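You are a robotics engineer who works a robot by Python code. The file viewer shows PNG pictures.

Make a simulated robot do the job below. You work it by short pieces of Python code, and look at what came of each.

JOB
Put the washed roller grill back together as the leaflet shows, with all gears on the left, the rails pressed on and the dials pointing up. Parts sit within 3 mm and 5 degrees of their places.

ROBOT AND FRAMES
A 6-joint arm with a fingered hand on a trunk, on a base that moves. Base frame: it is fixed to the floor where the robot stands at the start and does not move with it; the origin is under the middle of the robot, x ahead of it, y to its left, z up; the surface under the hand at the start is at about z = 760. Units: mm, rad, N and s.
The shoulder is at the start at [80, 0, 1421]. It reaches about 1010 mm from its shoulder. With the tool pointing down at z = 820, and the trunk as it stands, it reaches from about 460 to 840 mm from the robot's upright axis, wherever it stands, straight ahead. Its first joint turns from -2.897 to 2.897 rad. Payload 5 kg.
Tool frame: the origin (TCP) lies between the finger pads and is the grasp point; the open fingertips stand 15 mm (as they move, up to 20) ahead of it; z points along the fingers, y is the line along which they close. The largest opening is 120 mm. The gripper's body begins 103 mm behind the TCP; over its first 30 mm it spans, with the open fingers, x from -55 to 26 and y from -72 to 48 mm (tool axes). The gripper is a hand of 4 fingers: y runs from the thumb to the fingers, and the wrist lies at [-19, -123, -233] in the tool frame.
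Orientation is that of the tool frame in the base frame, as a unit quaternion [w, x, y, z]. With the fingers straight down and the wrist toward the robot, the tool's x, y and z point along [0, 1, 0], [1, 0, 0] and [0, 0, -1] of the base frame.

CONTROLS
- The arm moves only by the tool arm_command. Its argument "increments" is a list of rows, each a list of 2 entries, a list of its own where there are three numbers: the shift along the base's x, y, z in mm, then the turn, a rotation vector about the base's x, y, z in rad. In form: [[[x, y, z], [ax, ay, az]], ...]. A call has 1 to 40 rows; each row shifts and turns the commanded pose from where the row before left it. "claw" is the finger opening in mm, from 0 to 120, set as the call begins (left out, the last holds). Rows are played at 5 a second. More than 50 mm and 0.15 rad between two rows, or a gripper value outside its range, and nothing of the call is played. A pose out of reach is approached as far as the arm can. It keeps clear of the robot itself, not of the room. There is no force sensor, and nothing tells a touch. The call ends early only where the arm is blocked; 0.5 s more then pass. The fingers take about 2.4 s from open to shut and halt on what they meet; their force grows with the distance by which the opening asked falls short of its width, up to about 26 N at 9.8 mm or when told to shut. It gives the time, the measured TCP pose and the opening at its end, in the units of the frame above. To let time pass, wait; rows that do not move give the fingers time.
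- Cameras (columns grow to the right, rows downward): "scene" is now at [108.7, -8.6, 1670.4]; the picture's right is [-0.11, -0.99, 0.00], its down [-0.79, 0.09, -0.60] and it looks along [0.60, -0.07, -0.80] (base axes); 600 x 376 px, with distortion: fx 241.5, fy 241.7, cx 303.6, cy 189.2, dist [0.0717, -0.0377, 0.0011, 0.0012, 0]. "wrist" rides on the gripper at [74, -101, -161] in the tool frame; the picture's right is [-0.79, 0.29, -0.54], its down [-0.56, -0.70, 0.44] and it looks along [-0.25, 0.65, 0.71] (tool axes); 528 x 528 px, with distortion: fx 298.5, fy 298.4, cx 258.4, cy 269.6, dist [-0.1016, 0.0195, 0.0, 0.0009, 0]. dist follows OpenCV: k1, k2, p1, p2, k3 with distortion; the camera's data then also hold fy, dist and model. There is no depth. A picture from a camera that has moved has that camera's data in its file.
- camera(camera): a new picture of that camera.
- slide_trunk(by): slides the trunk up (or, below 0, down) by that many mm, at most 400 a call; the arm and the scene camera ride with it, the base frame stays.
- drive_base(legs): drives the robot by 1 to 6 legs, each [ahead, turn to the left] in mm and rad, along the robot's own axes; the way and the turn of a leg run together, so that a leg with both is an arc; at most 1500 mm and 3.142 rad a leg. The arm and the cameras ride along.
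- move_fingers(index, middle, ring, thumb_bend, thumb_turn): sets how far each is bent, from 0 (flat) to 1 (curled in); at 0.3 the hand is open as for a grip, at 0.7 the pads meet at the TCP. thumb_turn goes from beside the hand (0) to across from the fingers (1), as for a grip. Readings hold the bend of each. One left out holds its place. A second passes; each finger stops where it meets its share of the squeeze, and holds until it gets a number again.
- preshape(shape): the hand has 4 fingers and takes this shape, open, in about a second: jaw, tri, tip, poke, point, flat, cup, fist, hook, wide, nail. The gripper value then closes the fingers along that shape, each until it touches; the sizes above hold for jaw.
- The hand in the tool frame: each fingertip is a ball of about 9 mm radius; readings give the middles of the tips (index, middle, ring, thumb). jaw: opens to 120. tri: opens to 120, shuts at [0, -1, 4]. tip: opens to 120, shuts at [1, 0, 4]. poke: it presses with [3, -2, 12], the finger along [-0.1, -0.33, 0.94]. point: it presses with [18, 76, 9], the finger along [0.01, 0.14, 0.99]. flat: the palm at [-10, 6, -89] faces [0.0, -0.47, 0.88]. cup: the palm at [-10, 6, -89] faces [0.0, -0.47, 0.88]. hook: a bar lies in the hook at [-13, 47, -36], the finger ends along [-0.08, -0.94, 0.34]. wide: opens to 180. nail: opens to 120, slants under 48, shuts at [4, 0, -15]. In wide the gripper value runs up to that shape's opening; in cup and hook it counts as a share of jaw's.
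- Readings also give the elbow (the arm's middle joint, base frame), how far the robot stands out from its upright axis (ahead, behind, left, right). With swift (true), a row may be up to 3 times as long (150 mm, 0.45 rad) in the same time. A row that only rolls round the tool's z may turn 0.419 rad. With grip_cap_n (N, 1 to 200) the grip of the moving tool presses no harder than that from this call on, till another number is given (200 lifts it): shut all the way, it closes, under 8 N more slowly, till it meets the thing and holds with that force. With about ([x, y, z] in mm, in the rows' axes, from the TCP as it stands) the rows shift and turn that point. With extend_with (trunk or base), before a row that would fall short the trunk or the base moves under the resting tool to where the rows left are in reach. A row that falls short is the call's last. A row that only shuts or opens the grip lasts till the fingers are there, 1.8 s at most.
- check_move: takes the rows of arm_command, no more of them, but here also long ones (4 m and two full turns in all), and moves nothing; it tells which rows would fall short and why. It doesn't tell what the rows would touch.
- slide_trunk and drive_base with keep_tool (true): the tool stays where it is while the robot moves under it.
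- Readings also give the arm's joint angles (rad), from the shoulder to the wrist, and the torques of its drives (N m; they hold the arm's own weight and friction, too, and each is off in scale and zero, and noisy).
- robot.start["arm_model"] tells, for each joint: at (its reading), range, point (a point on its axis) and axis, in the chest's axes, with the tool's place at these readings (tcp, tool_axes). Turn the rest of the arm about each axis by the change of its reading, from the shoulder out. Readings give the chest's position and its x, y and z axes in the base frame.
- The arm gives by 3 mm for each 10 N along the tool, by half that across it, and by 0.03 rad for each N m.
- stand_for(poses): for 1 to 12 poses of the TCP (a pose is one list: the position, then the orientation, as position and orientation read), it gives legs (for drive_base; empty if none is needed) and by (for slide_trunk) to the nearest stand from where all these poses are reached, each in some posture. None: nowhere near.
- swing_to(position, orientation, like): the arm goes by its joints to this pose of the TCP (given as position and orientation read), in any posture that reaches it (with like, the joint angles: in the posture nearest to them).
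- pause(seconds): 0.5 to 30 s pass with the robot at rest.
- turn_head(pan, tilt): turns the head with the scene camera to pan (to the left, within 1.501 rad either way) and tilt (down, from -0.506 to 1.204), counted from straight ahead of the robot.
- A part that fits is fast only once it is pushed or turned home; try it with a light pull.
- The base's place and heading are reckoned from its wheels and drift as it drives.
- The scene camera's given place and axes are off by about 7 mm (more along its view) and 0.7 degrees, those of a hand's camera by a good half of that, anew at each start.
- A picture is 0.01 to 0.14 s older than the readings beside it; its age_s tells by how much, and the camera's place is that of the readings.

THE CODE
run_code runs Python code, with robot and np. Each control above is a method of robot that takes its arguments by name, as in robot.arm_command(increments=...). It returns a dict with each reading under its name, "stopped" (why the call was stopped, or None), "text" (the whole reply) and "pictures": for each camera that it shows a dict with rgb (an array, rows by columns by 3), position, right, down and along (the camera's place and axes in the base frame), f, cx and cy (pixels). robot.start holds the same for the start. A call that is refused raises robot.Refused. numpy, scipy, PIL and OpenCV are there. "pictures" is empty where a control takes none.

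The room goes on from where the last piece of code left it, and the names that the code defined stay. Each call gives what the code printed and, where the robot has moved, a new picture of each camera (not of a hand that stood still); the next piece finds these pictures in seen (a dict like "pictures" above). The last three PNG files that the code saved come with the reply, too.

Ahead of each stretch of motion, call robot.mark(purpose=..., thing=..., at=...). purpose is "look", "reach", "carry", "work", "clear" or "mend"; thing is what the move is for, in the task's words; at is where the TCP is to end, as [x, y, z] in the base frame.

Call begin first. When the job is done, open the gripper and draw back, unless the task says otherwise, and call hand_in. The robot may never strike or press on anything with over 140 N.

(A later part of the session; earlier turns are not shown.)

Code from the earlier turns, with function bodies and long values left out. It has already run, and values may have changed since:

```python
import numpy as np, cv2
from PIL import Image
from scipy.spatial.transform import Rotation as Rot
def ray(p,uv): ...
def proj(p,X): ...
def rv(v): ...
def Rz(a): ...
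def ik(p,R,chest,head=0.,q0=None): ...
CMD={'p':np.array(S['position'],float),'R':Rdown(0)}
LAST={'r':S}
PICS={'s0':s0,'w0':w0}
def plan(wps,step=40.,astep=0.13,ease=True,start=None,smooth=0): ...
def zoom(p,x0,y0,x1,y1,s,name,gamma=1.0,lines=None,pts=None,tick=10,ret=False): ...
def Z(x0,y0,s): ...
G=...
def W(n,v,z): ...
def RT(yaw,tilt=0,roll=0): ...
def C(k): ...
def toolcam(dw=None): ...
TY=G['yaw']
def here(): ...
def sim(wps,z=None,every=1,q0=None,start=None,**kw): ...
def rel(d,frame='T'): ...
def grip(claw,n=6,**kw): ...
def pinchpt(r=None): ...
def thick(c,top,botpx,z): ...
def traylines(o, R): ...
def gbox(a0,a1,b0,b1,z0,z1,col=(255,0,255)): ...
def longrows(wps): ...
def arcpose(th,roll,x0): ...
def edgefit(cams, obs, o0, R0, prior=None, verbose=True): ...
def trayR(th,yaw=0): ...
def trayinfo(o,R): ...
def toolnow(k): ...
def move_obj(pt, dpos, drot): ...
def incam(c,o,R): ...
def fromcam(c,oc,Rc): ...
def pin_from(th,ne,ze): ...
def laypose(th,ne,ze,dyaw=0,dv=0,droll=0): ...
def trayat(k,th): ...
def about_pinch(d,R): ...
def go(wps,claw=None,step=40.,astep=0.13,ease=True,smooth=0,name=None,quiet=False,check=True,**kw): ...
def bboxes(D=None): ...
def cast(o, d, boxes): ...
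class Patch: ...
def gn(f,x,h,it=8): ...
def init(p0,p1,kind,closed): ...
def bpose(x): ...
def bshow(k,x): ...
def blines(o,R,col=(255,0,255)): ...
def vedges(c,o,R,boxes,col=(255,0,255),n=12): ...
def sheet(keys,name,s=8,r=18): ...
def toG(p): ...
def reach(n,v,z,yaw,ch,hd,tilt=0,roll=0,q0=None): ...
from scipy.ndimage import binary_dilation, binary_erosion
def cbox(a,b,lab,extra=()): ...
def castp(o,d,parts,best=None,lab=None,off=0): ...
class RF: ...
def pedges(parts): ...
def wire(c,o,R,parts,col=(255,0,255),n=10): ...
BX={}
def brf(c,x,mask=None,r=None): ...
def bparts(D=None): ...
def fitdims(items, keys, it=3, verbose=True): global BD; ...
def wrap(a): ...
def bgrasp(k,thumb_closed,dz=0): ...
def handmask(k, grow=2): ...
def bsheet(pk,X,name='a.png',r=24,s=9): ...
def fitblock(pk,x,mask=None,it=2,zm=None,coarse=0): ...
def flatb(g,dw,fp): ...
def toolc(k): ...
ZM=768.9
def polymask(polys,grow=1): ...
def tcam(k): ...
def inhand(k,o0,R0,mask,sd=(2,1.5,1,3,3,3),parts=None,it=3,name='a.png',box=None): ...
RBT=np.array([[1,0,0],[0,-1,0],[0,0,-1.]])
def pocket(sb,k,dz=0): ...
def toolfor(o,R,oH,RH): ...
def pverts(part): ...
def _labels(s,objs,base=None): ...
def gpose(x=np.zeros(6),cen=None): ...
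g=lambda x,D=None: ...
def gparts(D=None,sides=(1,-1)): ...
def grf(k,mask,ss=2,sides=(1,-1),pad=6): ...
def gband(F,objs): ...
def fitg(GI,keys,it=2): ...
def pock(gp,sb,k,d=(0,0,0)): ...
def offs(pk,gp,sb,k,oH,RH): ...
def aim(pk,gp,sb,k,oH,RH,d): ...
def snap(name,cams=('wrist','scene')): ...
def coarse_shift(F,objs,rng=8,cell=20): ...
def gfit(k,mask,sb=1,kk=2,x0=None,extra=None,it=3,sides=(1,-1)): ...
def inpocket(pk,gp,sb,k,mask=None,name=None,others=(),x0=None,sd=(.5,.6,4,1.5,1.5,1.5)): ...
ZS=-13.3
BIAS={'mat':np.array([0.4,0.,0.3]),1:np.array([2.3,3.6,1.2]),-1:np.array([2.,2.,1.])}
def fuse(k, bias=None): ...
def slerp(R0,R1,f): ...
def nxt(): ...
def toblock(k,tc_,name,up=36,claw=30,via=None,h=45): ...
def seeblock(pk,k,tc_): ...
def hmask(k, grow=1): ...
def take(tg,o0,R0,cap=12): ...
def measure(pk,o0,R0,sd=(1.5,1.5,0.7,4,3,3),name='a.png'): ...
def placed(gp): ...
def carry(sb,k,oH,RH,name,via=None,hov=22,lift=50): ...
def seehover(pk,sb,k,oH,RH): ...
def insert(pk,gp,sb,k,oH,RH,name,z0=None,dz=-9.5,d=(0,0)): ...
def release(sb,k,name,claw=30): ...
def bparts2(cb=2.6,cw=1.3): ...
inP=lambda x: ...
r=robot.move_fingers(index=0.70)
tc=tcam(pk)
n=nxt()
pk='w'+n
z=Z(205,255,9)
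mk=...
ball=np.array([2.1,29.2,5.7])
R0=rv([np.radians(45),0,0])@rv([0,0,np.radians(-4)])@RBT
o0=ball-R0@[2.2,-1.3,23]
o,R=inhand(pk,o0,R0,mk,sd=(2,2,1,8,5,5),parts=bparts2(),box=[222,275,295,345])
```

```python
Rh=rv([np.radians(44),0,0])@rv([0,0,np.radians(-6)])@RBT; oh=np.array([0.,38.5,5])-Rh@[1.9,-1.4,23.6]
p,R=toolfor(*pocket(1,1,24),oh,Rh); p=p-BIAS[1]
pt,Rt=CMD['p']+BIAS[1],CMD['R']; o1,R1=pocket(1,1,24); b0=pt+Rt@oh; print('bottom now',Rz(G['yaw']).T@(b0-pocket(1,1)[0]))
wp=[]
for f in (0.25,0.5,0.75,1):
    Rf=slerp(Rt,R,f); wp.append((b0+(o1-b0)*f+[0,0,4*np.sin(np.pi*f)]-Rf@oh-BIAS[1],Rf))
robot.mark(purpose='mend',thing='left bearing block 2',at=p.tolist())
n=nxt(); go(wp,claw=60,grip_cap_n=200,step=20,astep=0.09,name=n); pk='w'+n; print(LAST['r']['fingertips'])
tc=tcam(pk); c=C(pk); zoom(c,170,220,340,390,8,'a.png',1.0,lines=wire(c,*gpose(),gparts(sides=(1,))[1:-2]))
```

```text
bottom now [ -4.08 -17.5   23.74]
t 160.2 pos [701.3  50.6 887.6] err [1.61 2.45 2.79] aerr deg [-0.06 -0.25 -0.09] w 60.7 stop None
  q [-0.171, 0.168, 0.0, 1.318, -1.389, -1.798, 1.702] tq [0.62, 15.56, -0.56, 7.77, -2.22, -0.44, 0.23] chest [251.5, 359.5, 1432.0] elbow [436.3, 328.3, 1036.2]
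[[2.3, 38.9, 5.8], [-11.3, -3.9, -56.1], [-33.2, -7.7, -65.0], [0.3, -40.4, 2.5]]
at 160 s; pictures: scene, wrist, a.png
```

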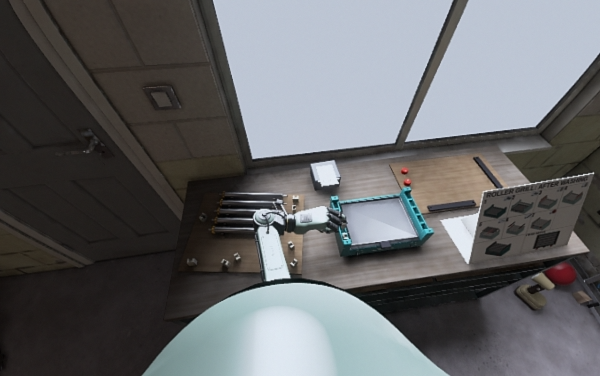

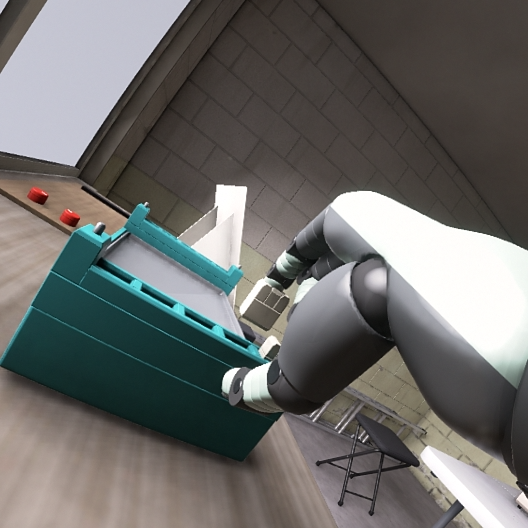

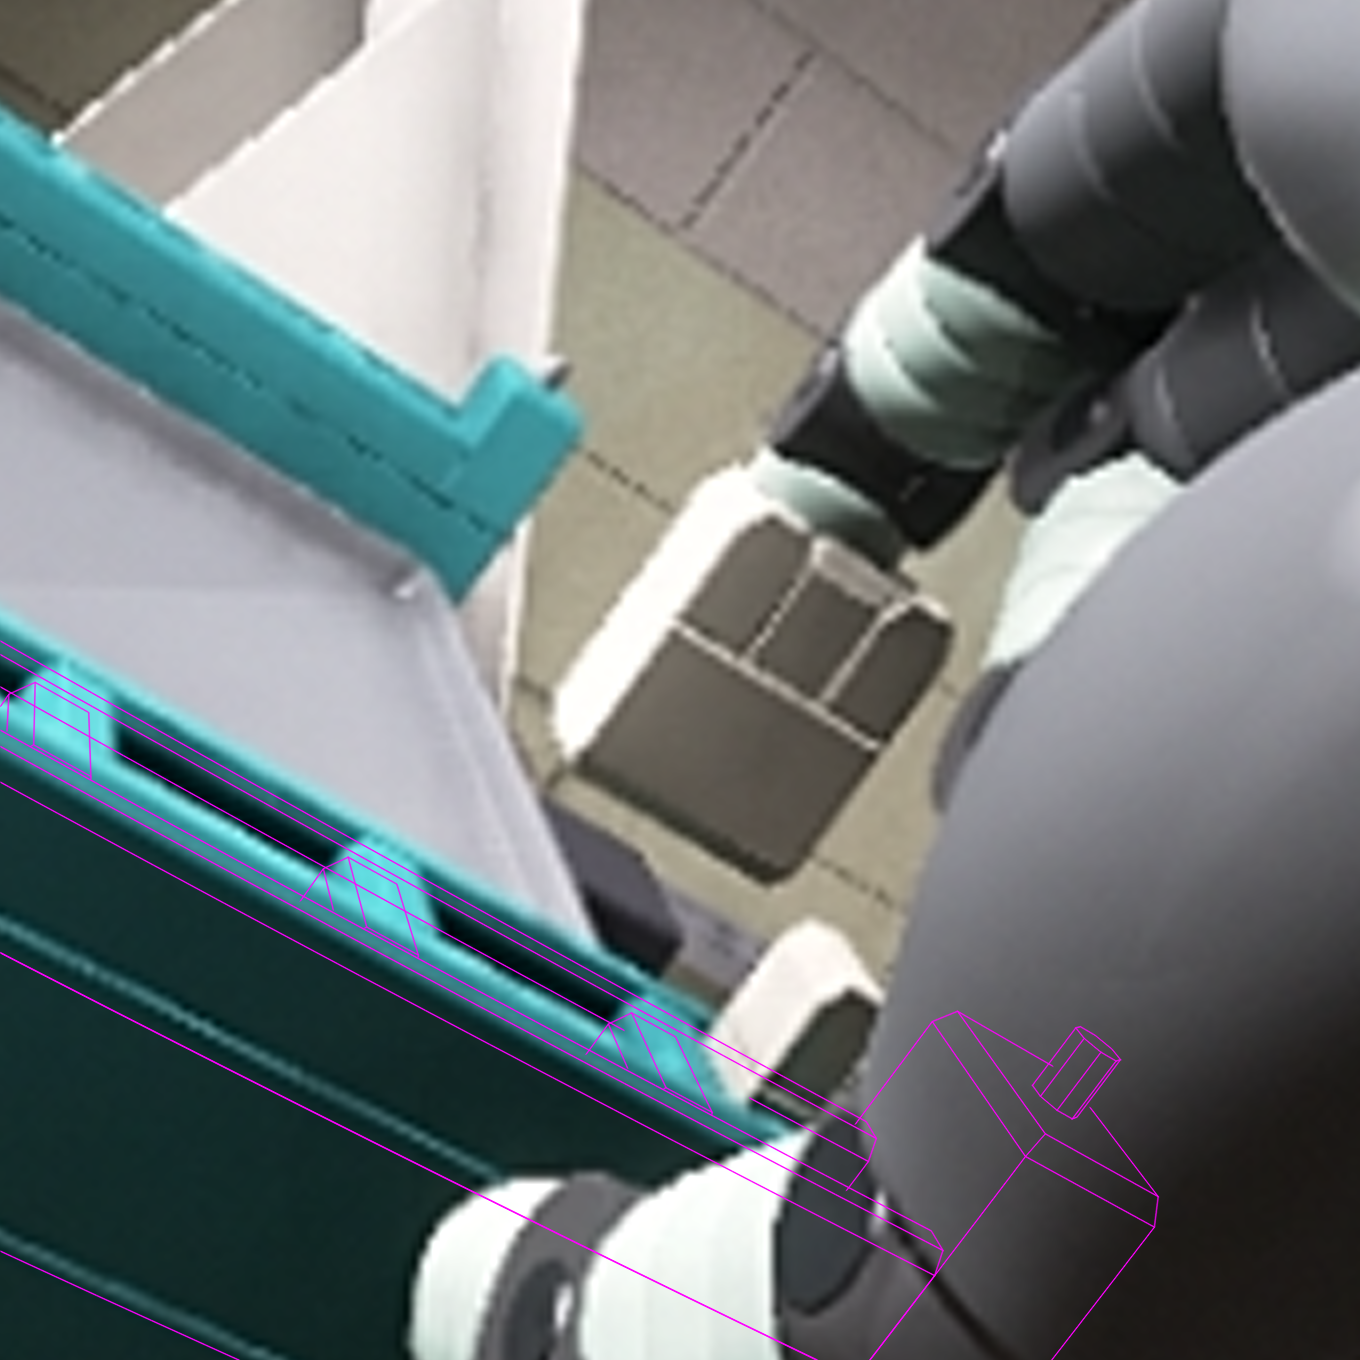

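```python
z=Z(170,220,8)
mk=polymask([[z(*q) for q in [(750,455),(760,500),(820,530),(900,570),(960,560),(1360,200),(1360,0),(1150,0)]],[z(*q) for q in [(1000,600),(1020,480),(1360,300),(1360,1360),(860,1360),(870,1020),(930,780)]]],1)
oS,RS=inhand(pk,oh,Rh,mk,sd=(2,2,1.5,6,5,5),parts=bparts2(),box=[230,268,300,340]); ball=np.array(LAST['r']['fingertips'][0]); print(np.degrees(Rot.from_matrix(RS@RBT.T).as_rotvec()),'ball in block',RS.T@(ball-oS))
MS=handmask(pk,1)&polymask([[(232,305),(258,272),(295,290),(275,340),(232,325)]])
gp=gfit(pk,MS,1,1,extra=placed); offs(pk,gp,1,1,oS,RS); pt,Rt=toolc(pk)
zoom(c,0,190,340,400,4,'b.png',1.0,lines=wire(c,*gp,gparts()[1:-2])+wire(c,pt+Rt@oS,Rt@RS,bparts2(),(0,255,0)))
print('bias',(pt-PICS[pk]['cmd'][0])-(pock(gp,1,1)[0]-pocket(1,1)[0]))
```

```text
dx [ 0.45 -2.01 -1.77 -0.2  -0.09 -0.95] sd [0.1  0.15 0.21 0.5  0.22 0.21] cost 0.57 bottom [-1.84 19.29 19.42]
[43.78  1.84 -6.57] ball in block [ 3.27 -5.14 23.46]
shift [-8.  8.] grill dx [ 7.92 23.6   0.05 -0.03  0.09 -0.  ] cost 0.215
block-pocket [ -7.46 -23.06  24.72] deg [-0.3   0.39  0.5 ]
bias [-11.48 -19.39   1.99]
at 160 s; pictures: a.png, b.png
```

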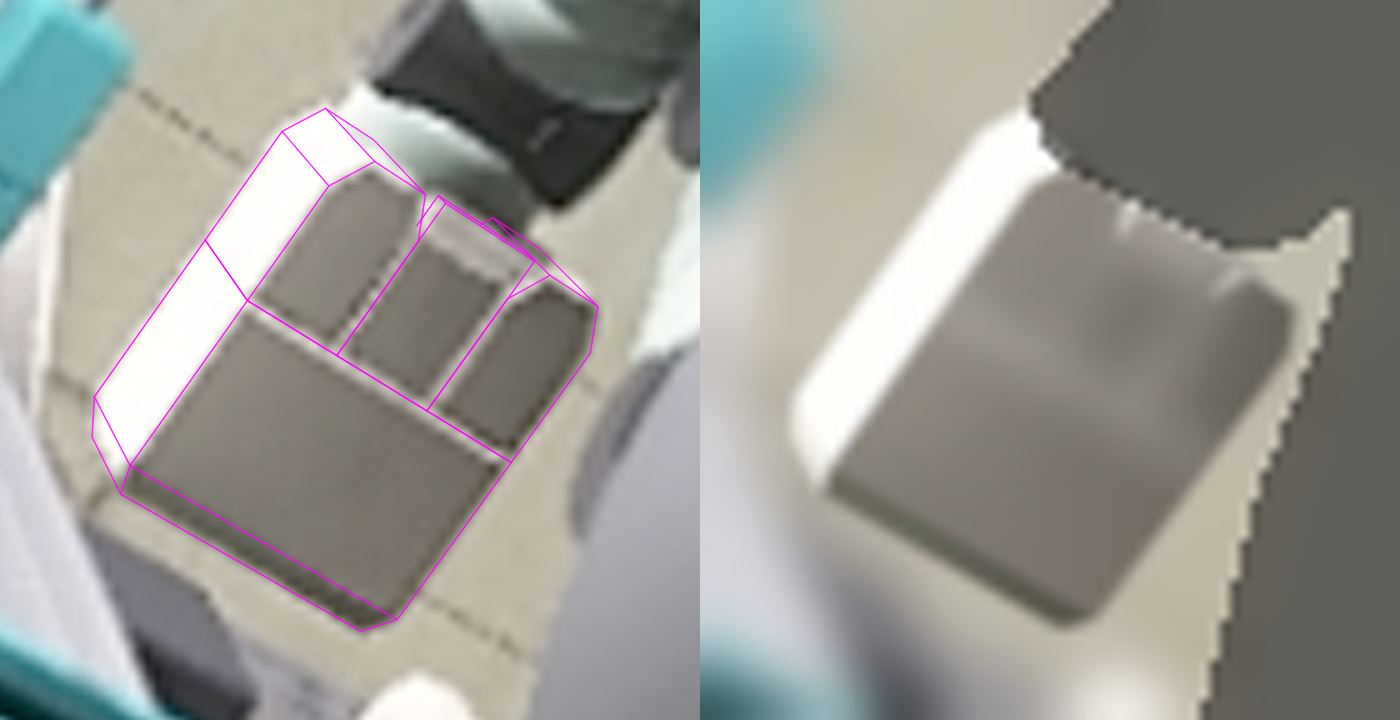

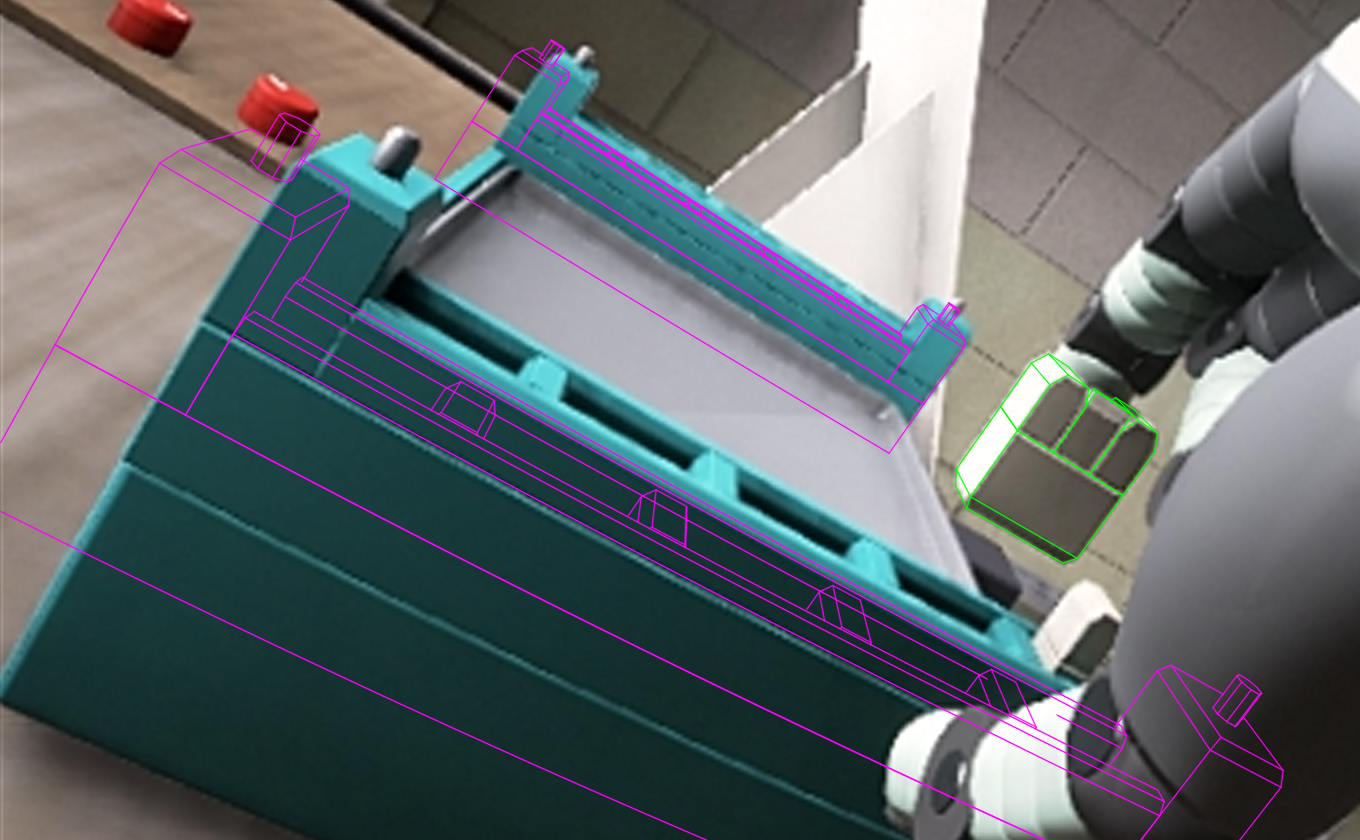

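```python
d=Rz(G['yaw'])@np.array([-0.6,-2.6,0]); G['gx']+=d[0]; G['gy']+=d[1]; G['zw']+=0.7; BIAS[1]=np.array([1.5,0.6,1.9]); BIAS[-1]=BIAS[1].copy()
def coarse_shift(F,objs,rng=7,cell=20):
    l=F.labels(objs)[1].reshape(F.h*F.ss,F.w*F.ss)[F.ss//2::F.ss,F.ss//2::F.ss].astype(int); F.band(objs,r=4); sel=F.sel&~binary_dilation((l==17)|(l==7),iterations=2)
    yy,xx=np.nonzero(sel); cel=(yy//cell)*100+xx//cell; _,key=np.unique(l[yy,xx]*10000+cel,return_inverse=True); _,cel=np.unique(cel,return_inverse=True); img=F.c['rgb'].astype(np.float32)/255; best_=[]
    dev=lambda I,k:np.abs(I-np.array([np.bincount(k,I[:,j])/np.bincount(k) for j in range(3)]).T[k]).mean()
    for dv in range(-rng,rng+1):
        for du in range(-rng,rng+1):
            I=img[np.clip(yy+F.box[1]+dv,0,img.shape[0]-1),np.clip(xx+F.box[0]+du,0,img.shape[1]-1)]; best_.append((dev(I,key)/dev(I,cel),du,dv))
    best_.sort(); return np.array(best_[0][1:],float)
def gfit(k,mask,sb=1,kk=2,x0=None,extra=None,it=3,sides=(1,-1)):
    cen=pocket(sb,kk)[0]; P=gparts(sides=sides); sx=np.array([3,3,2,.2,.2,.3]); hx=np.array([.3,.3,.3,.1,.1,.1]); x=np.zeros(6) if x0 is None else x0.copy()
    g=lambda x:[(*gpose(x,cen),P,0)]+(extra(gpose(x,cen)) if extra else []); F=grf(k,mask,sides=(sb,),ss=1,pad=10); c=F.c
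    sh=coarse_shift(F,g(x)); q=pocket(sb,2)[0]; x[:3]+=Rz(G['yaw']).T@(c['position']+ray(c,proj(c,q)[0]+sh)[0]*np.linalg.norm(q-c['position'])-q)
    F=grf(k,mask,sides=sides); f=lambda x:np.r_[F.res(g(x))*0.3,x/sx]
    for i in range(2*it):
        if i%it==0: gband(F,g(x)); r=f(x); J=np.array([(f(x+np.eye(6)[i]*hx[i])-f(x-np.eye(6)[i]*hx[i]))/2 for i in range(6)]).T
        x=x-np.linalg.solve(J.T@J,J.T@r)*hx; r=f(x)
    print('shift',sh,'grill dx',x.round(2),'cost',round(r@r/F.sel.sum(),3)); return gpose(x,cen)
print(np.linalg.norm(ray(c,[100,100])[0]))
gp=gfit(pk,MS,1,1,extra=placed); offs(pk,gp,1,1,oS,RS); pt,Rt=toolc(pk)
zoom(c,0,190,340,400,4,'b.png',1.0,lines=wire(c,*gp,gparts()[1:-2])+wire(c,pt+Rt@oS,Rt@RS,bparts2(),(0,255,0)))
print('bias',(pt-PICS[pk]['cmd'][0])-(pock(gp,1,1)[0]-pocket(1,1)[0]))
```

```text
0.9999999999999999
shift [2. 0.] grill dx [-1.04  0.41  1.07 -0.15 -0.06  0.14] cost 0.167
block-pocket [ 2.17  2.67 23.02] deg [-0.17  0.53  0.35]
bias [2.8  0.96 0.97]
at 160 s; pictures: b.png
```

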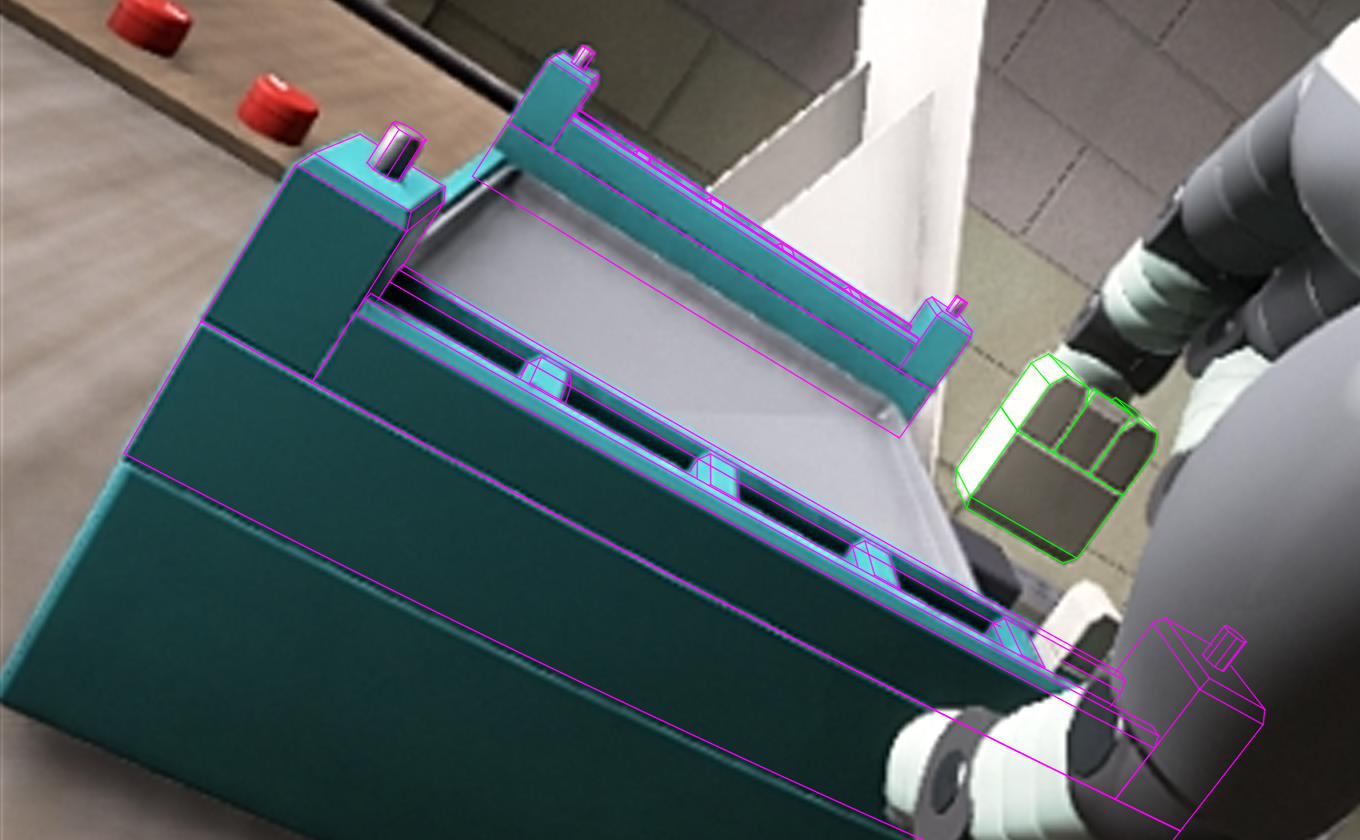

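```python
n=nxt(); go([aim(pk,gp,1,1,oS,RS,(0.2,0.7,14)),aim(pk,gp,1,1,oS,RS,(0.2,0.7,-6))],step=8,name=n); pk='w'+n; c=C(pk)
gp=gfit(pk,MS,1,1,extra=placed); offs(pk,gp,1,1,oS,RS); pt,Rt=toolc(pk)
zoom(c,200,250,320,370,10,'b.png',1.0,lines=wire(c,pt+Rt@oS,Rt@RS,bparts2(),(0,255,0)))
```

```text
t 161.8 pos [698.9  49.  859.1] err [1.43 2.45 3.18] aerr deg [-0.08 -0.19 -0.04] w 60.0 stop None
  q [-0.162, 0.182, 0.0, 1.216, -1.365, -1.778, 1.796] tq [0.79, 13.61, -0.74, 7.51, -1.89, -0.78, 0.08] chest [251.8, 359.5, 1432.0] elbow [441.8, 325.0, 1035.1]
shift [ 2. -2.] grill dx [-0.24 -1.12  1.51  0.04 -0.11  0.14] cost 0.197
block-pocket [ 0.52  0.16 -5.71] deg [ 0.17  0.1  -0.04]
at 162 s; pictures: scene, wrist, b.png
```

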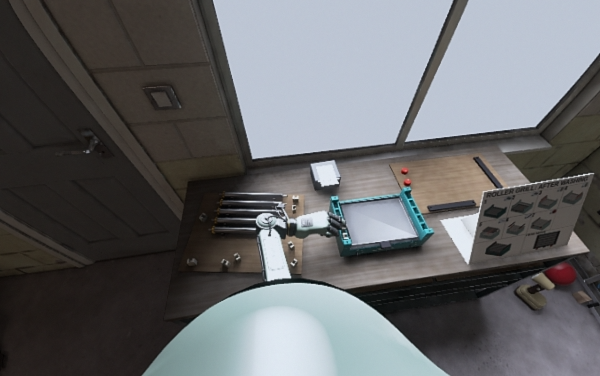

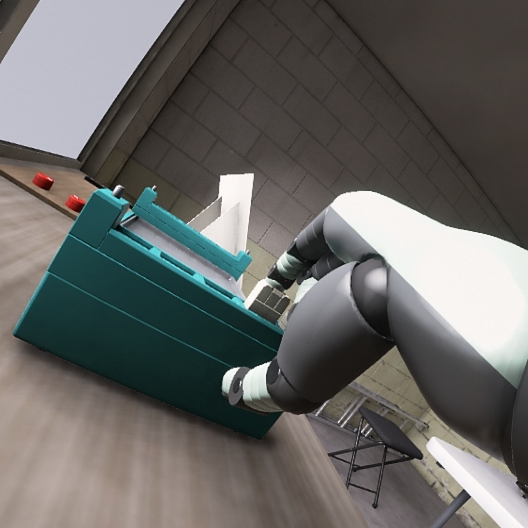

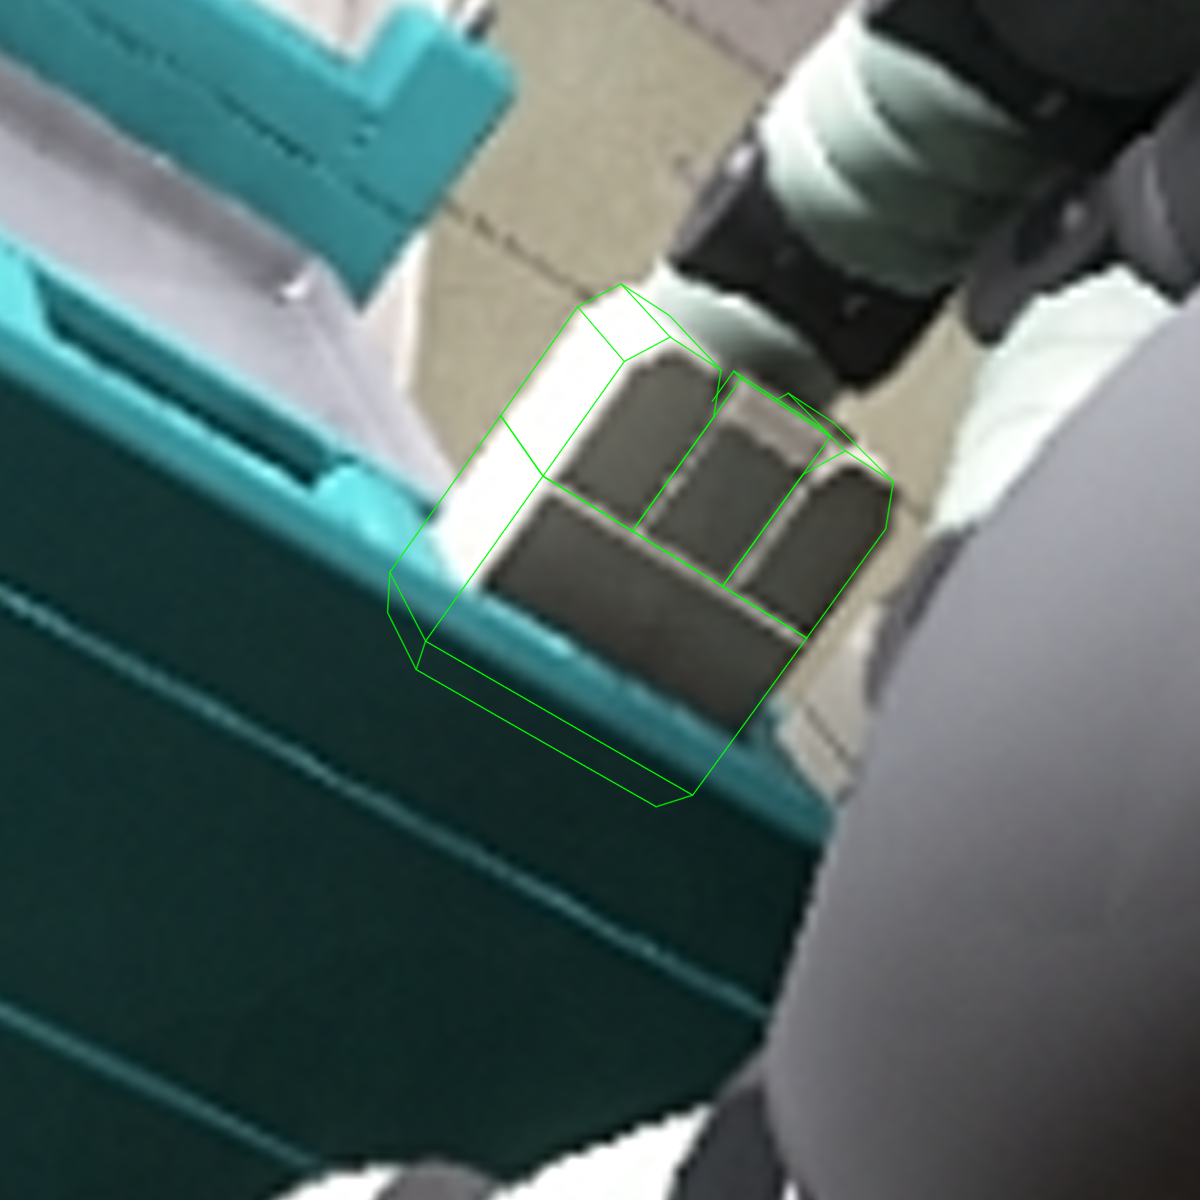

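```python
n=nxt(); go([aim(pk,gp,1,1,oS,RS,(0.3,0.3,-15))],step=5,name=n); pk1='w'+n
n=nxt(); go([(rel([0,-7,0]),None)],step=3.5,name=n); pk2='w'+n; print(LAST['r']['fingertips'])
t=[]
for k in (pk1,pk2):
    c=C(k); pt,Rt=toolc(k); t.append(zoom(c,220,250,310,350,8,'',1.0,lines=wire(c,pt+Rt@oS,Rt@RS,bparts2(),(0,255,0)),ret=True))
    gp=gfit(k,MS,1,1,extra=placed,it=2); offs(k,gp,1,1,oS,RS)
Image.fromarray(np.hstack(t)).save('a.png')
```

```text
t 162.7 pos [698.7  48.7 848.8] err [1.41 1.95 2.24] aerr deg [ 0.   -0.12 -0.06] w 62.0 stop None
  q [-0.166, 0.194, 0.0, 1.171, -1.358, -1.775, 1.831] tq [0.92, 13.64, -0.58, 6.99, -1.48, -0.55, 0.11] chest [251.6, 359.6, 1432.1] elbow [443.0, 325.0, 1040.0]
t 163.5 pos [698.9  43.7 851.1] err [3.29 3.75 4.54] aerr deg [-0.14 -0.07 -0.33] w 58.5 stop None
  q [-0.154, 0.19, 0.0, 1.178, -1.367, -1.766, 1.827] tq [2.59, 13.1, -0.01, 5.4, -1.03, -0.4, 0.2] chest [251.2, 360.5, 1431.2] elbow [443.0, 324.2, 1038.3]
[[0.0, 38.0, 4.5], [-11.3, -3.9, -56.1], [-33.2, -7.7, -65.0], [0.3, -40.4, 2.5]]
shift [1. 0.] grill dx [-0.49 -0.08  0.48 -0.01 -0.13  0.31] cost 0.188
block-pocket [  1.32   0.98 -14.91] deg [ 0.06  0.03 -0.08]
shift [ 2. -1.] grill dx [-0.72  0.16  1.69 -0.02 -0.06  0.26] cost 0.219
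block-pocket [  0.31  -4.1  -12.99] deg [-0.19  0.04 -0.15]
at 164 s; pictures: scene, wrist, a.png
```

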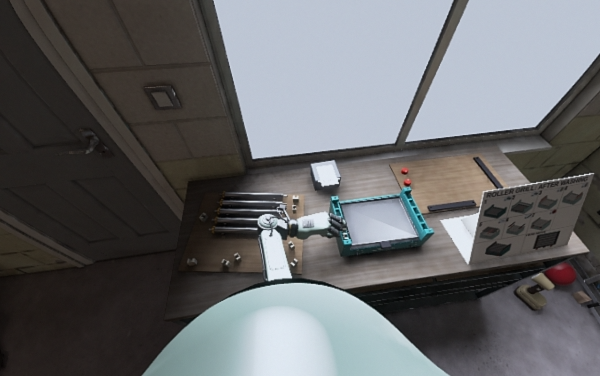

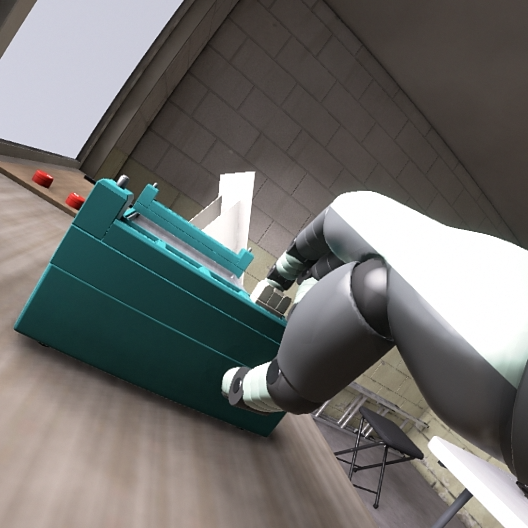

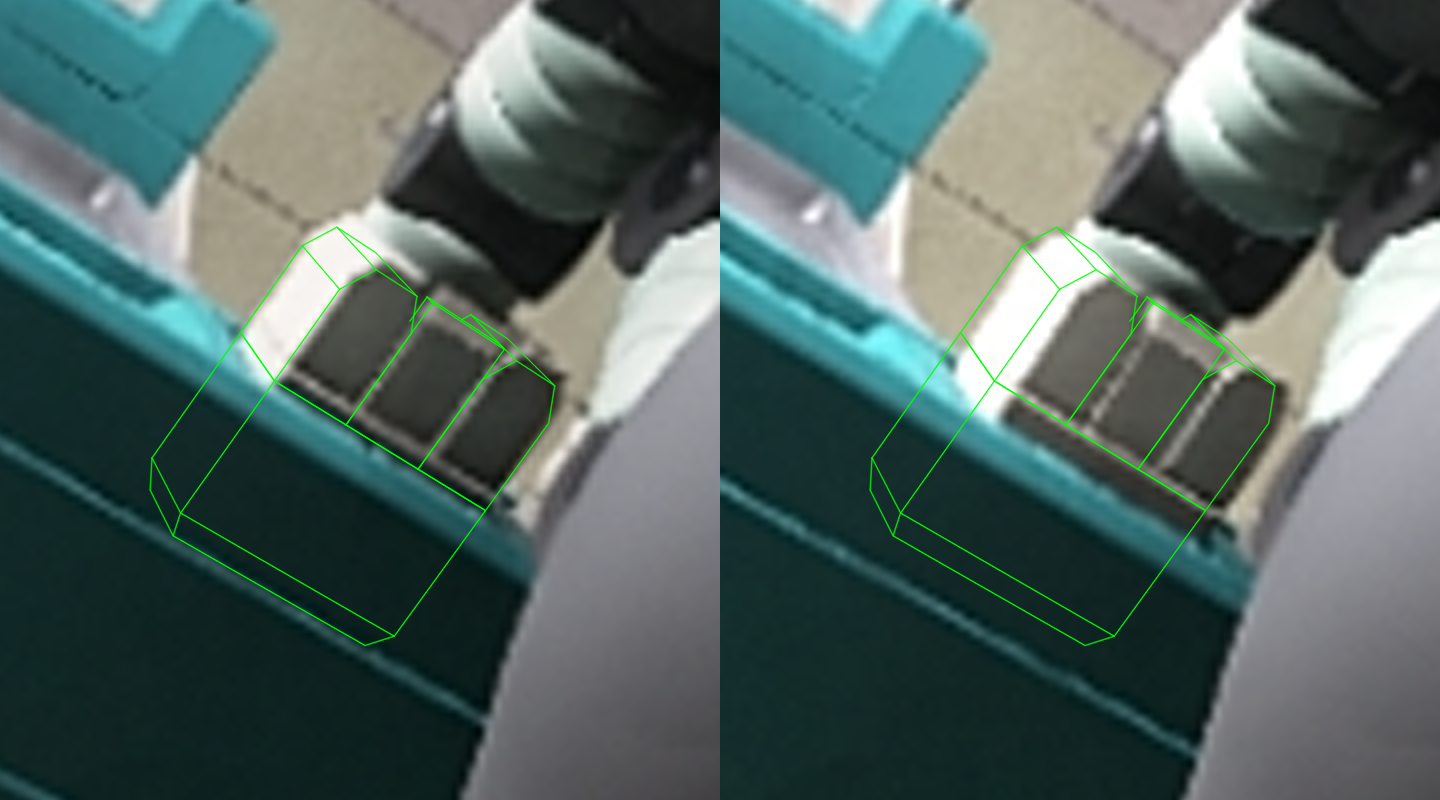

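```python
n=nxt(); go([(rel([0,-6,-3.5]),None)],step=3.5,name=n); pk2='w'+n; print(LAST['r']['fingertips'])
c=C(pk2); pt,Rt=toolc(pk2); gp=gfit(pk2,MS,1,1,extra=placed,it=2); offs(pk2,gp,1,1,oS,RS)
zoom(c,220,250,310,350,10,'a.png',1.0,lines=wire(c,*pock(gp,1,1,(0,0,ZS)),bparts2(),(0,255,0)))
```

```text
t 164.4 pos [696.2  35.3 845.3] err [2.04 1.17 2.24] aerr deg [ 0.12 -0.07 -0.22] w 60.6 stop None
  q [-0.136, 0.192, 0.0, 1.162, -1.363, -1.744, 1.834] tq [0.8, 14.24, -0.12, 7.99, -1.95, -0.55, 0.22] chest [253.0, 359.9, 1430.2] elbow [445.3, 321.7, 1036.2]
[[0.0, 38.6, 4.5], [-11.8, -4.1, -56.4], [-33.2, -7.7, -65.0], [0.3, -40.4, 2.5]]
shift [ 4. -1.] grill dx [-1.64  0.48  2.19  0.01 -0.1   0.24] cost 0.207
block-pocket [  0.49 -12.73 -19.19] deg [ 0.18  0.12 -0.2 ]
at 164 s; pictures: scene, wrist, a.png
```

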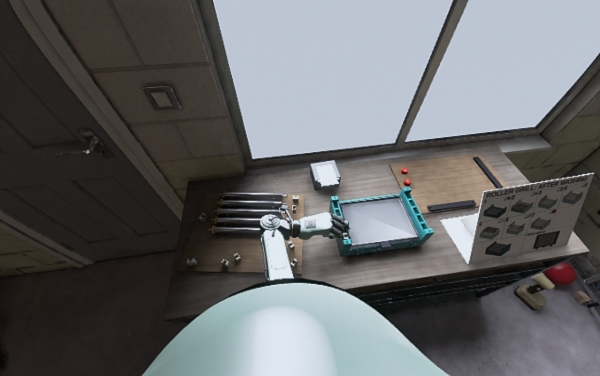

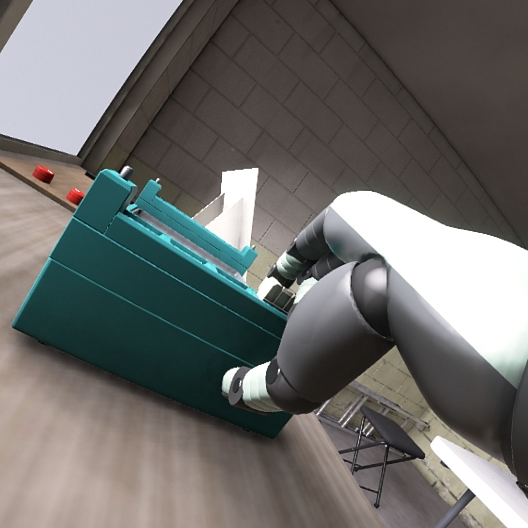

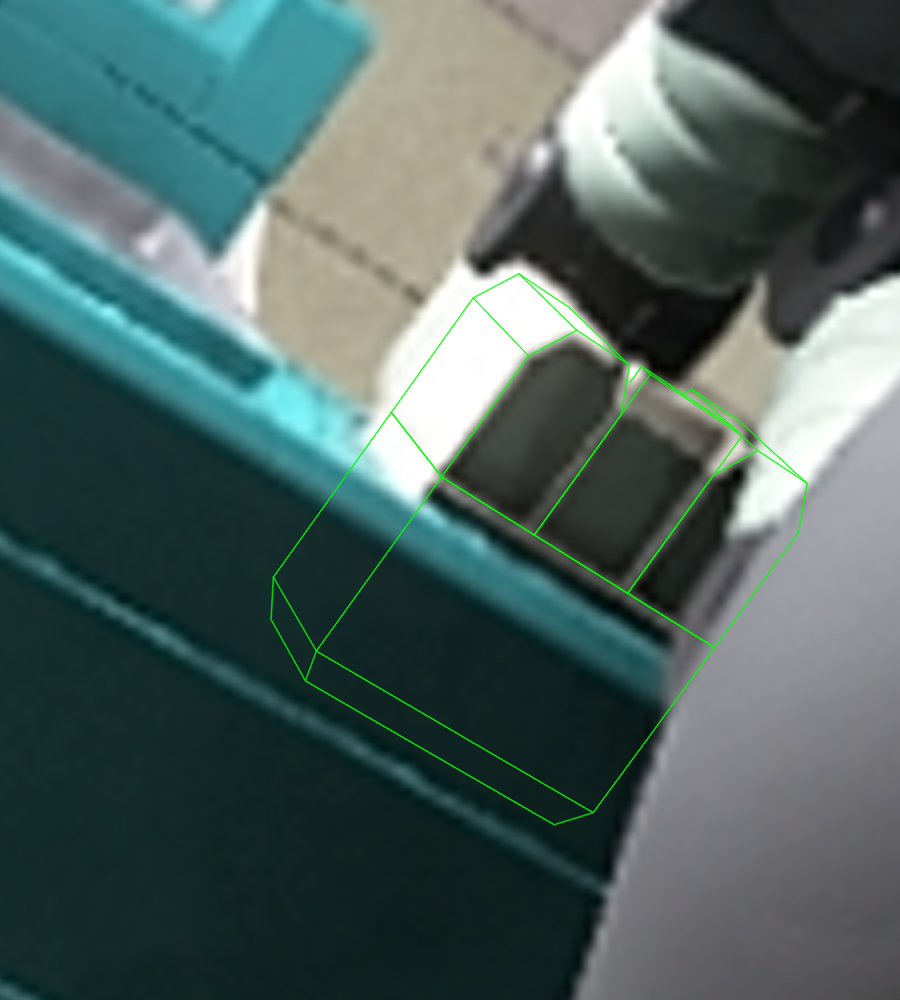

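```python
PLACED=[(1,0),(1,1)]
x=inpocket(pk2,gp,1,1,handmask(pk2,3))
tc=tcam('w15'); t=[]
for dx in (9.6,-7.6):
    t.append(zoom(tc,195,280,295,380,7,'',0.8,lines=wire(tc,np.array([dx,0,27.2]),RBT,bparts2()),ret=True))
Image.fromarray(np.hstack(t)).save('a.png')
```

```text
pocket 1 1 off [ 0.27 -0.28 -0.62  0.35  0.27 -0.33] cost 0.43
at 164 s; pictures: a.png
```

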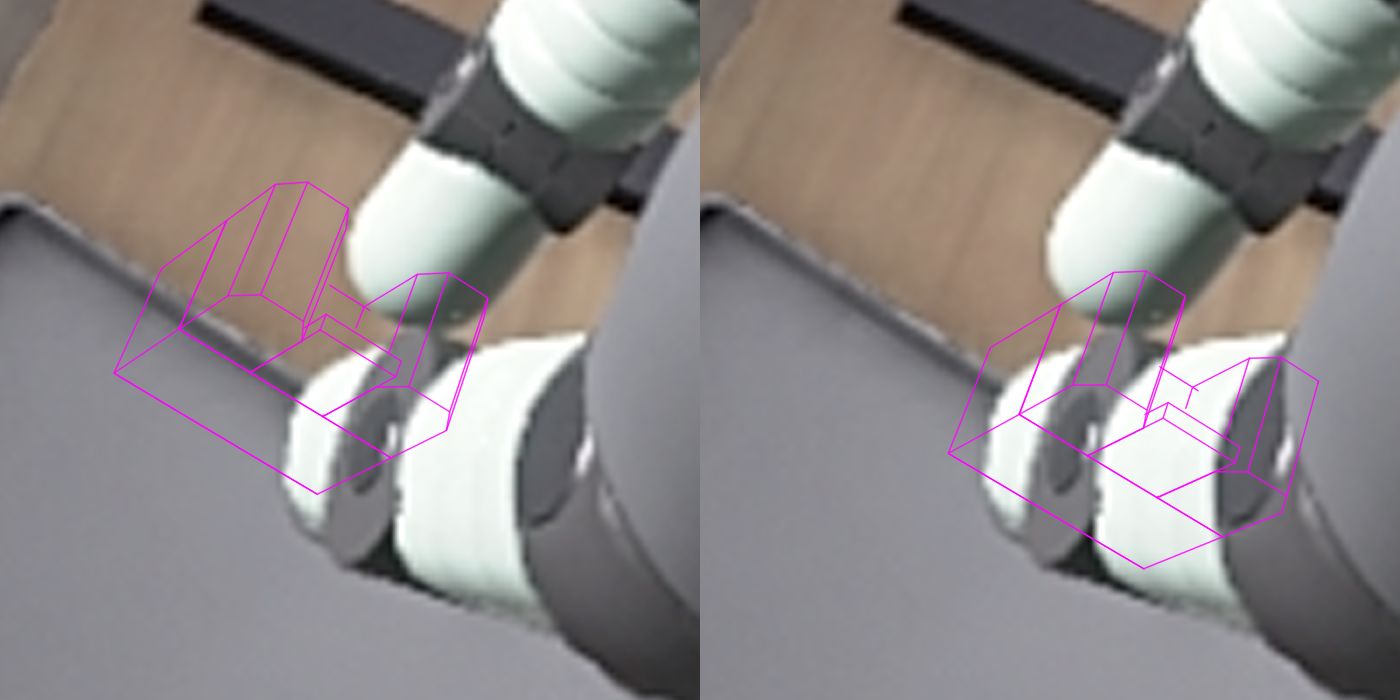

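```python
HG=23.; DXG=[9.6]
def bgrasp(k,thumb_closed,dz=0):
    x=BX[k]; h=np.degrees(x[2]-TY)+90; yaw=wrap(h+180 if thumb_closed else h); R=RT(yaw)
    return np.array([x[0],x[1],ZM+HG+dz])-R@[DXG[0],0.2,4.2],R
BIAS['mat']=np.array([0.6,0.6,0.8])
robot.mark(purpose='clear',thing='left bearing block 2',at=rel([0,-2,50]).tolist())
p,R=bgrasp('A',True,45); p=p-BIAS['mat']; R0=CMD['R']; p0=rel([0,0,52])
wp=[(rel([0,-2.5,10]),R0),(rel([0,-2,32]),R0),(p0,R0),(W(640,275,905),slerp(R0,R,0.4)),(p,R)]
sim(wp,step=45,astep=0.14,smooth=1)
robot.mark(purpose='reach',thing='left bearing block 3',at=(p-[0,0,45]).tolist())
go(wp[:2],step=16,ease=False,quiet=True); n=nxt(); go(wp[2:],claw=30,step=45,astep=0.14,smooth=1,name=n); pk='w'+n
tg=seeblock(pk,'A',True)
```

```text
21 rows; max err 0.0 leaf 487 grill 33 elbow z 1021 qmin [-0.19 -0.41  1.27 -1.39 -1.75 -1.13] qmax [ 0.41  0.16  2.19  0.6  -0.84  1.75] end [ 0.4  -0.16  1.99  0.6  -1.58 -1.13]
Traceback (most recent call last):
  File "code138", line 11, in <module>
    go(wp[:2],step=16,ease=False,quiet=True); n=nxt(); go(wp[2:],claw=30,step=45,astep=0.14,smooth=1,name=n); pk='w'+n
                                                       ~~^^^^^^^^^^^^^^^^^^^^^^^^^^^^^^^^^^^^^^^^^^^^^^^^^^^
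  File "code75", line 9, in go
    if e>1 or cl<12 or cg<10 or q[1]<-0.31 or q[3]<0.27: raise RuntimeError('plan refused at %s: err %.1f leaf %.0f grill %.0f q %s'%(T(p),e,cl,cg,q))
                                                         ^^^^^^^^^^^^^^^^^^^^^^^^^^^^^^^^^^^^^^^^^^^^^^^^^^^^^^^^^^^^^^^^^^^^^^^^^^^^^^^^^^^^^^^^^^^^^
RuntimeError: plan refused at [640.45 273.17 903.25]: err 0.0 leaf 521 grill 183 q [-0.13 -0.32  0.    2.05 -0.99 -1.09  0.85]
at 165 s; pictures: scene, wrist
```

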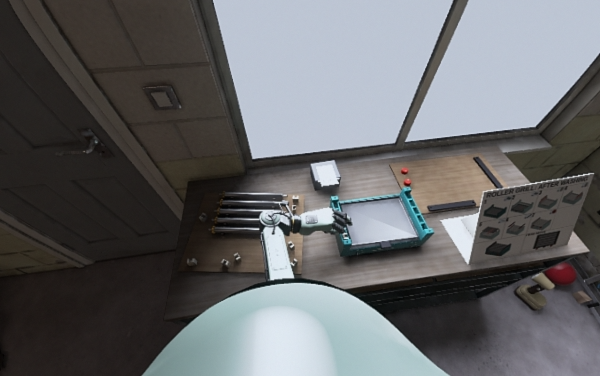

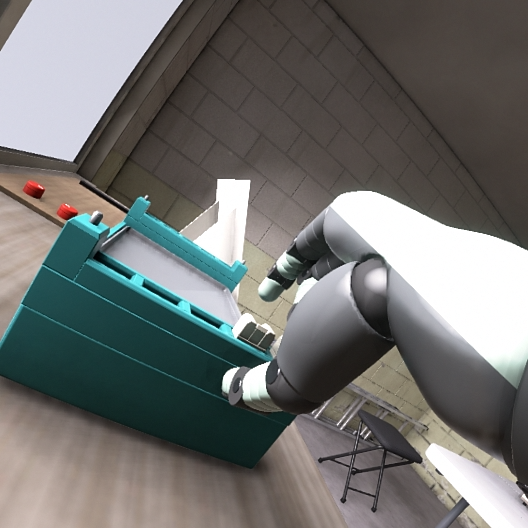

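```python
def okpath(wp,**kw):
    rows,ps=plan(wp,**kw); c,h=here(); q=np.array(LAST['r']['joint angles']); lo=9
    for p,R in ps:
        q,e,pts=ik(p,R,c,h,q); lo=min(lo,q[1])
        if e>0.5 or q[1]<-0.27 or q[3]<0.3 or abs(q[5])>1.98: return False
    return True
for dn in (0,20,40,60,80):
    wp=[(p0,R0),(W(665+dn*0.5,265,905),RT(-50,18)),(W(615+dn,335,885),RT(0,5)),(p,R)]
    if okpath(wp,step=45,astep=0.14,smooth=1): break
print(dn); sim(wp,step=45,astep=0.14,smooth=1)
n=nxt(); go(wp,claw=30,step=45,astep=0.14,smooth=1,name=n); pk='w'+n
tg=seeblock(pk,'A',True)
```

```text
40
21 rows; max err 0.0 leaf 487 grill 48 elbow z 1021 qmin [-0.15 -0.23  1.36 -1.39 -1.76 -1.13] qmax [ 0.4   0.15  2.14  0.6  -1.09  1.67] end [ 0.4  -0.16  1.99  0.6  -1.58 -1.13]
t 170.1 pos [671.8 223.6 843.3] err [2.64 0.86 3.  ] aerr deg [-0.2   0.11  0.04] w 27.4 stop None
  q [0.387, -0.155, 0.0, 1.991, 0.592, -1.573, -1.119] tq [0.42, 7.32, -0.2, 8.27, 1.12, 0.26, 0.15] chest [252.6, 359.9, 1430.2] elbow [308.7, 355.5, 1023.4]
A moved [0.39 0.03] 0.7 cost 1.4
tool-cmd [1.45 0.8  1.6 ]
at 170 s; pictures: scene, wrist, a.png
```

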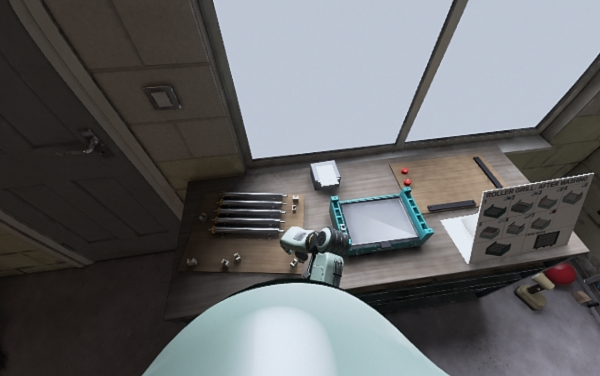

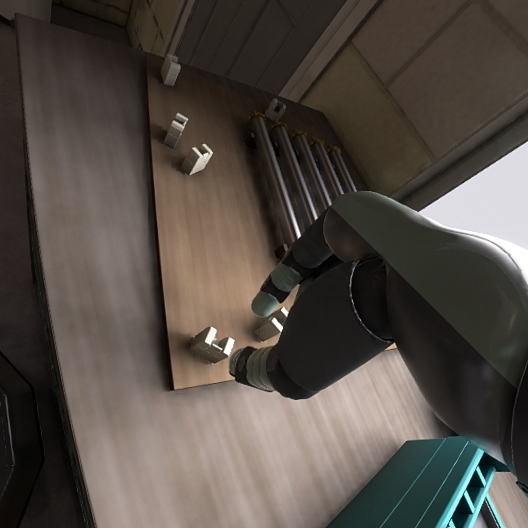

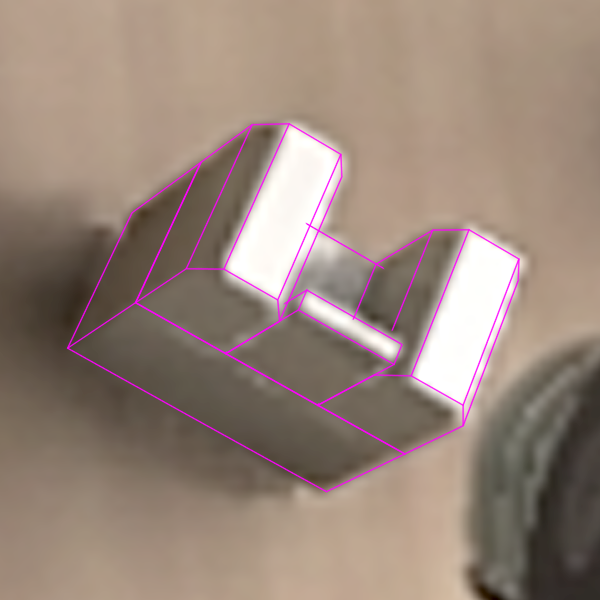

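```python
def down(tg,k,tc_,tol=1.5):
    n=nxt(); go([(tg[0]+[0,0,20],tg[1]),tg],step=18,quiet=True); snap(n,('wrist',)); pk='w'+n; fuse(pk,BIAS['mat'])
    x,cst=fitblock(pk,BX[k],handmask(pk),coarse=3,it=2); pt,Rt=toolc(pk); o,R=bpose(x); oh=Rt.T@(o-pt); e=oh-[DXG[0],0.2,4.2+HG]
    print('block in tool',oh.round(1),'err',e.round(1),'cost',round(cst,2),'tool-cmd',(pt-CMD['p']).round(1),'tips',LAST['r']['fingertips'][0],LAST['r']['fingertips'][3])
    if abs(e[0])>tol or abs(e[1])>2.5 or abs(e[2])>2: go([(CMD['p']+Rt@e,None)],quiet=True); oh=oh-e; print('corrected')
    return oh,Rt.T@R
def hmask(k,grow=1):
    # thumb and index as seen in picture 15 (nearly shut), shifted by the readings
    tc=toolcam(); tp=np.array(PICS[k]['rd']['fingertips']); ui,ut=proj(tc,tp[[0,3]]); ri,rt=proj(tc,np.array([[1.9,14,5],[0.1,-13.8,4]])); z=Z(195,280,7)
    A=np.array([z(*q) for q in [(350,225),(348,260),(365,300),(410,322),(460,318),(500,290),(545,225),(700,150),(700,0),(500,0),(415,140)]])+(ui-ri)*0.8
    B=np.array([z(*q) for q in [(420,320),(470,345),(580,335),(600,150),(700,50),(700,700),(330,570),(282,490),(290,410),(320,375),(380,345)]])+(ut-rt)*0.8
    return polymask([A,B],grow)
def close(oh,Rh,cap=6):
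    grip(0,1,grip_cap_n=cap); n=nxt(); snap(n,('wrist',)); return measure('w'+n,oh,Rh,sd=(1.5,1.5,0.7,4,3,4))
oh,Rh=down(tg,'A',True); oH,RH=close(oh,Rh)
```

```text
block in tool [ 8.6  0.8 26.4] err [-1.   0.6 -0.8] cost 0.98 tool-cmd [0.9 1.4 0.8] tips [0.8, 23.3, 4.7] [0.5, -25.9, 4.1]
t 172.9 pos [670.  225.4 794.6] err [1.3  2.93 0.1 ] aerr deg [-0.14  0.21 -0.06] w 8.7 stop None
  q [0.389, -0.168, 0.0, 1.866, 0.597, -1.461, -1.196] tq [0.65, 7.45, 0.01, 8.91, 1.23, 0.31, 0.24] chest [252.9, 359.8, 1430.2] elbow [303.8, 356.0, 1024.1]
  tips [[1.4, 14.1, 4.9], [-11.9, -4.4, -61.6], [-33.5, -8.3, -70.6], [-0.5, -14.3, 3.7]] bend [0.66, 0.96, 0.98, 0.67, 1.0]
dx [-0.08  1.05  1.28 -0.15  0.99  1.39] sd [0.19 0.34 0.48 0.61 0.45 0.73] cost 0.38 bottom [ 8.81  1.92 27.67]
in hand deg [-0.4  0.9  0.8]
at 173 s; pictures: scene, wrist, a.png
```

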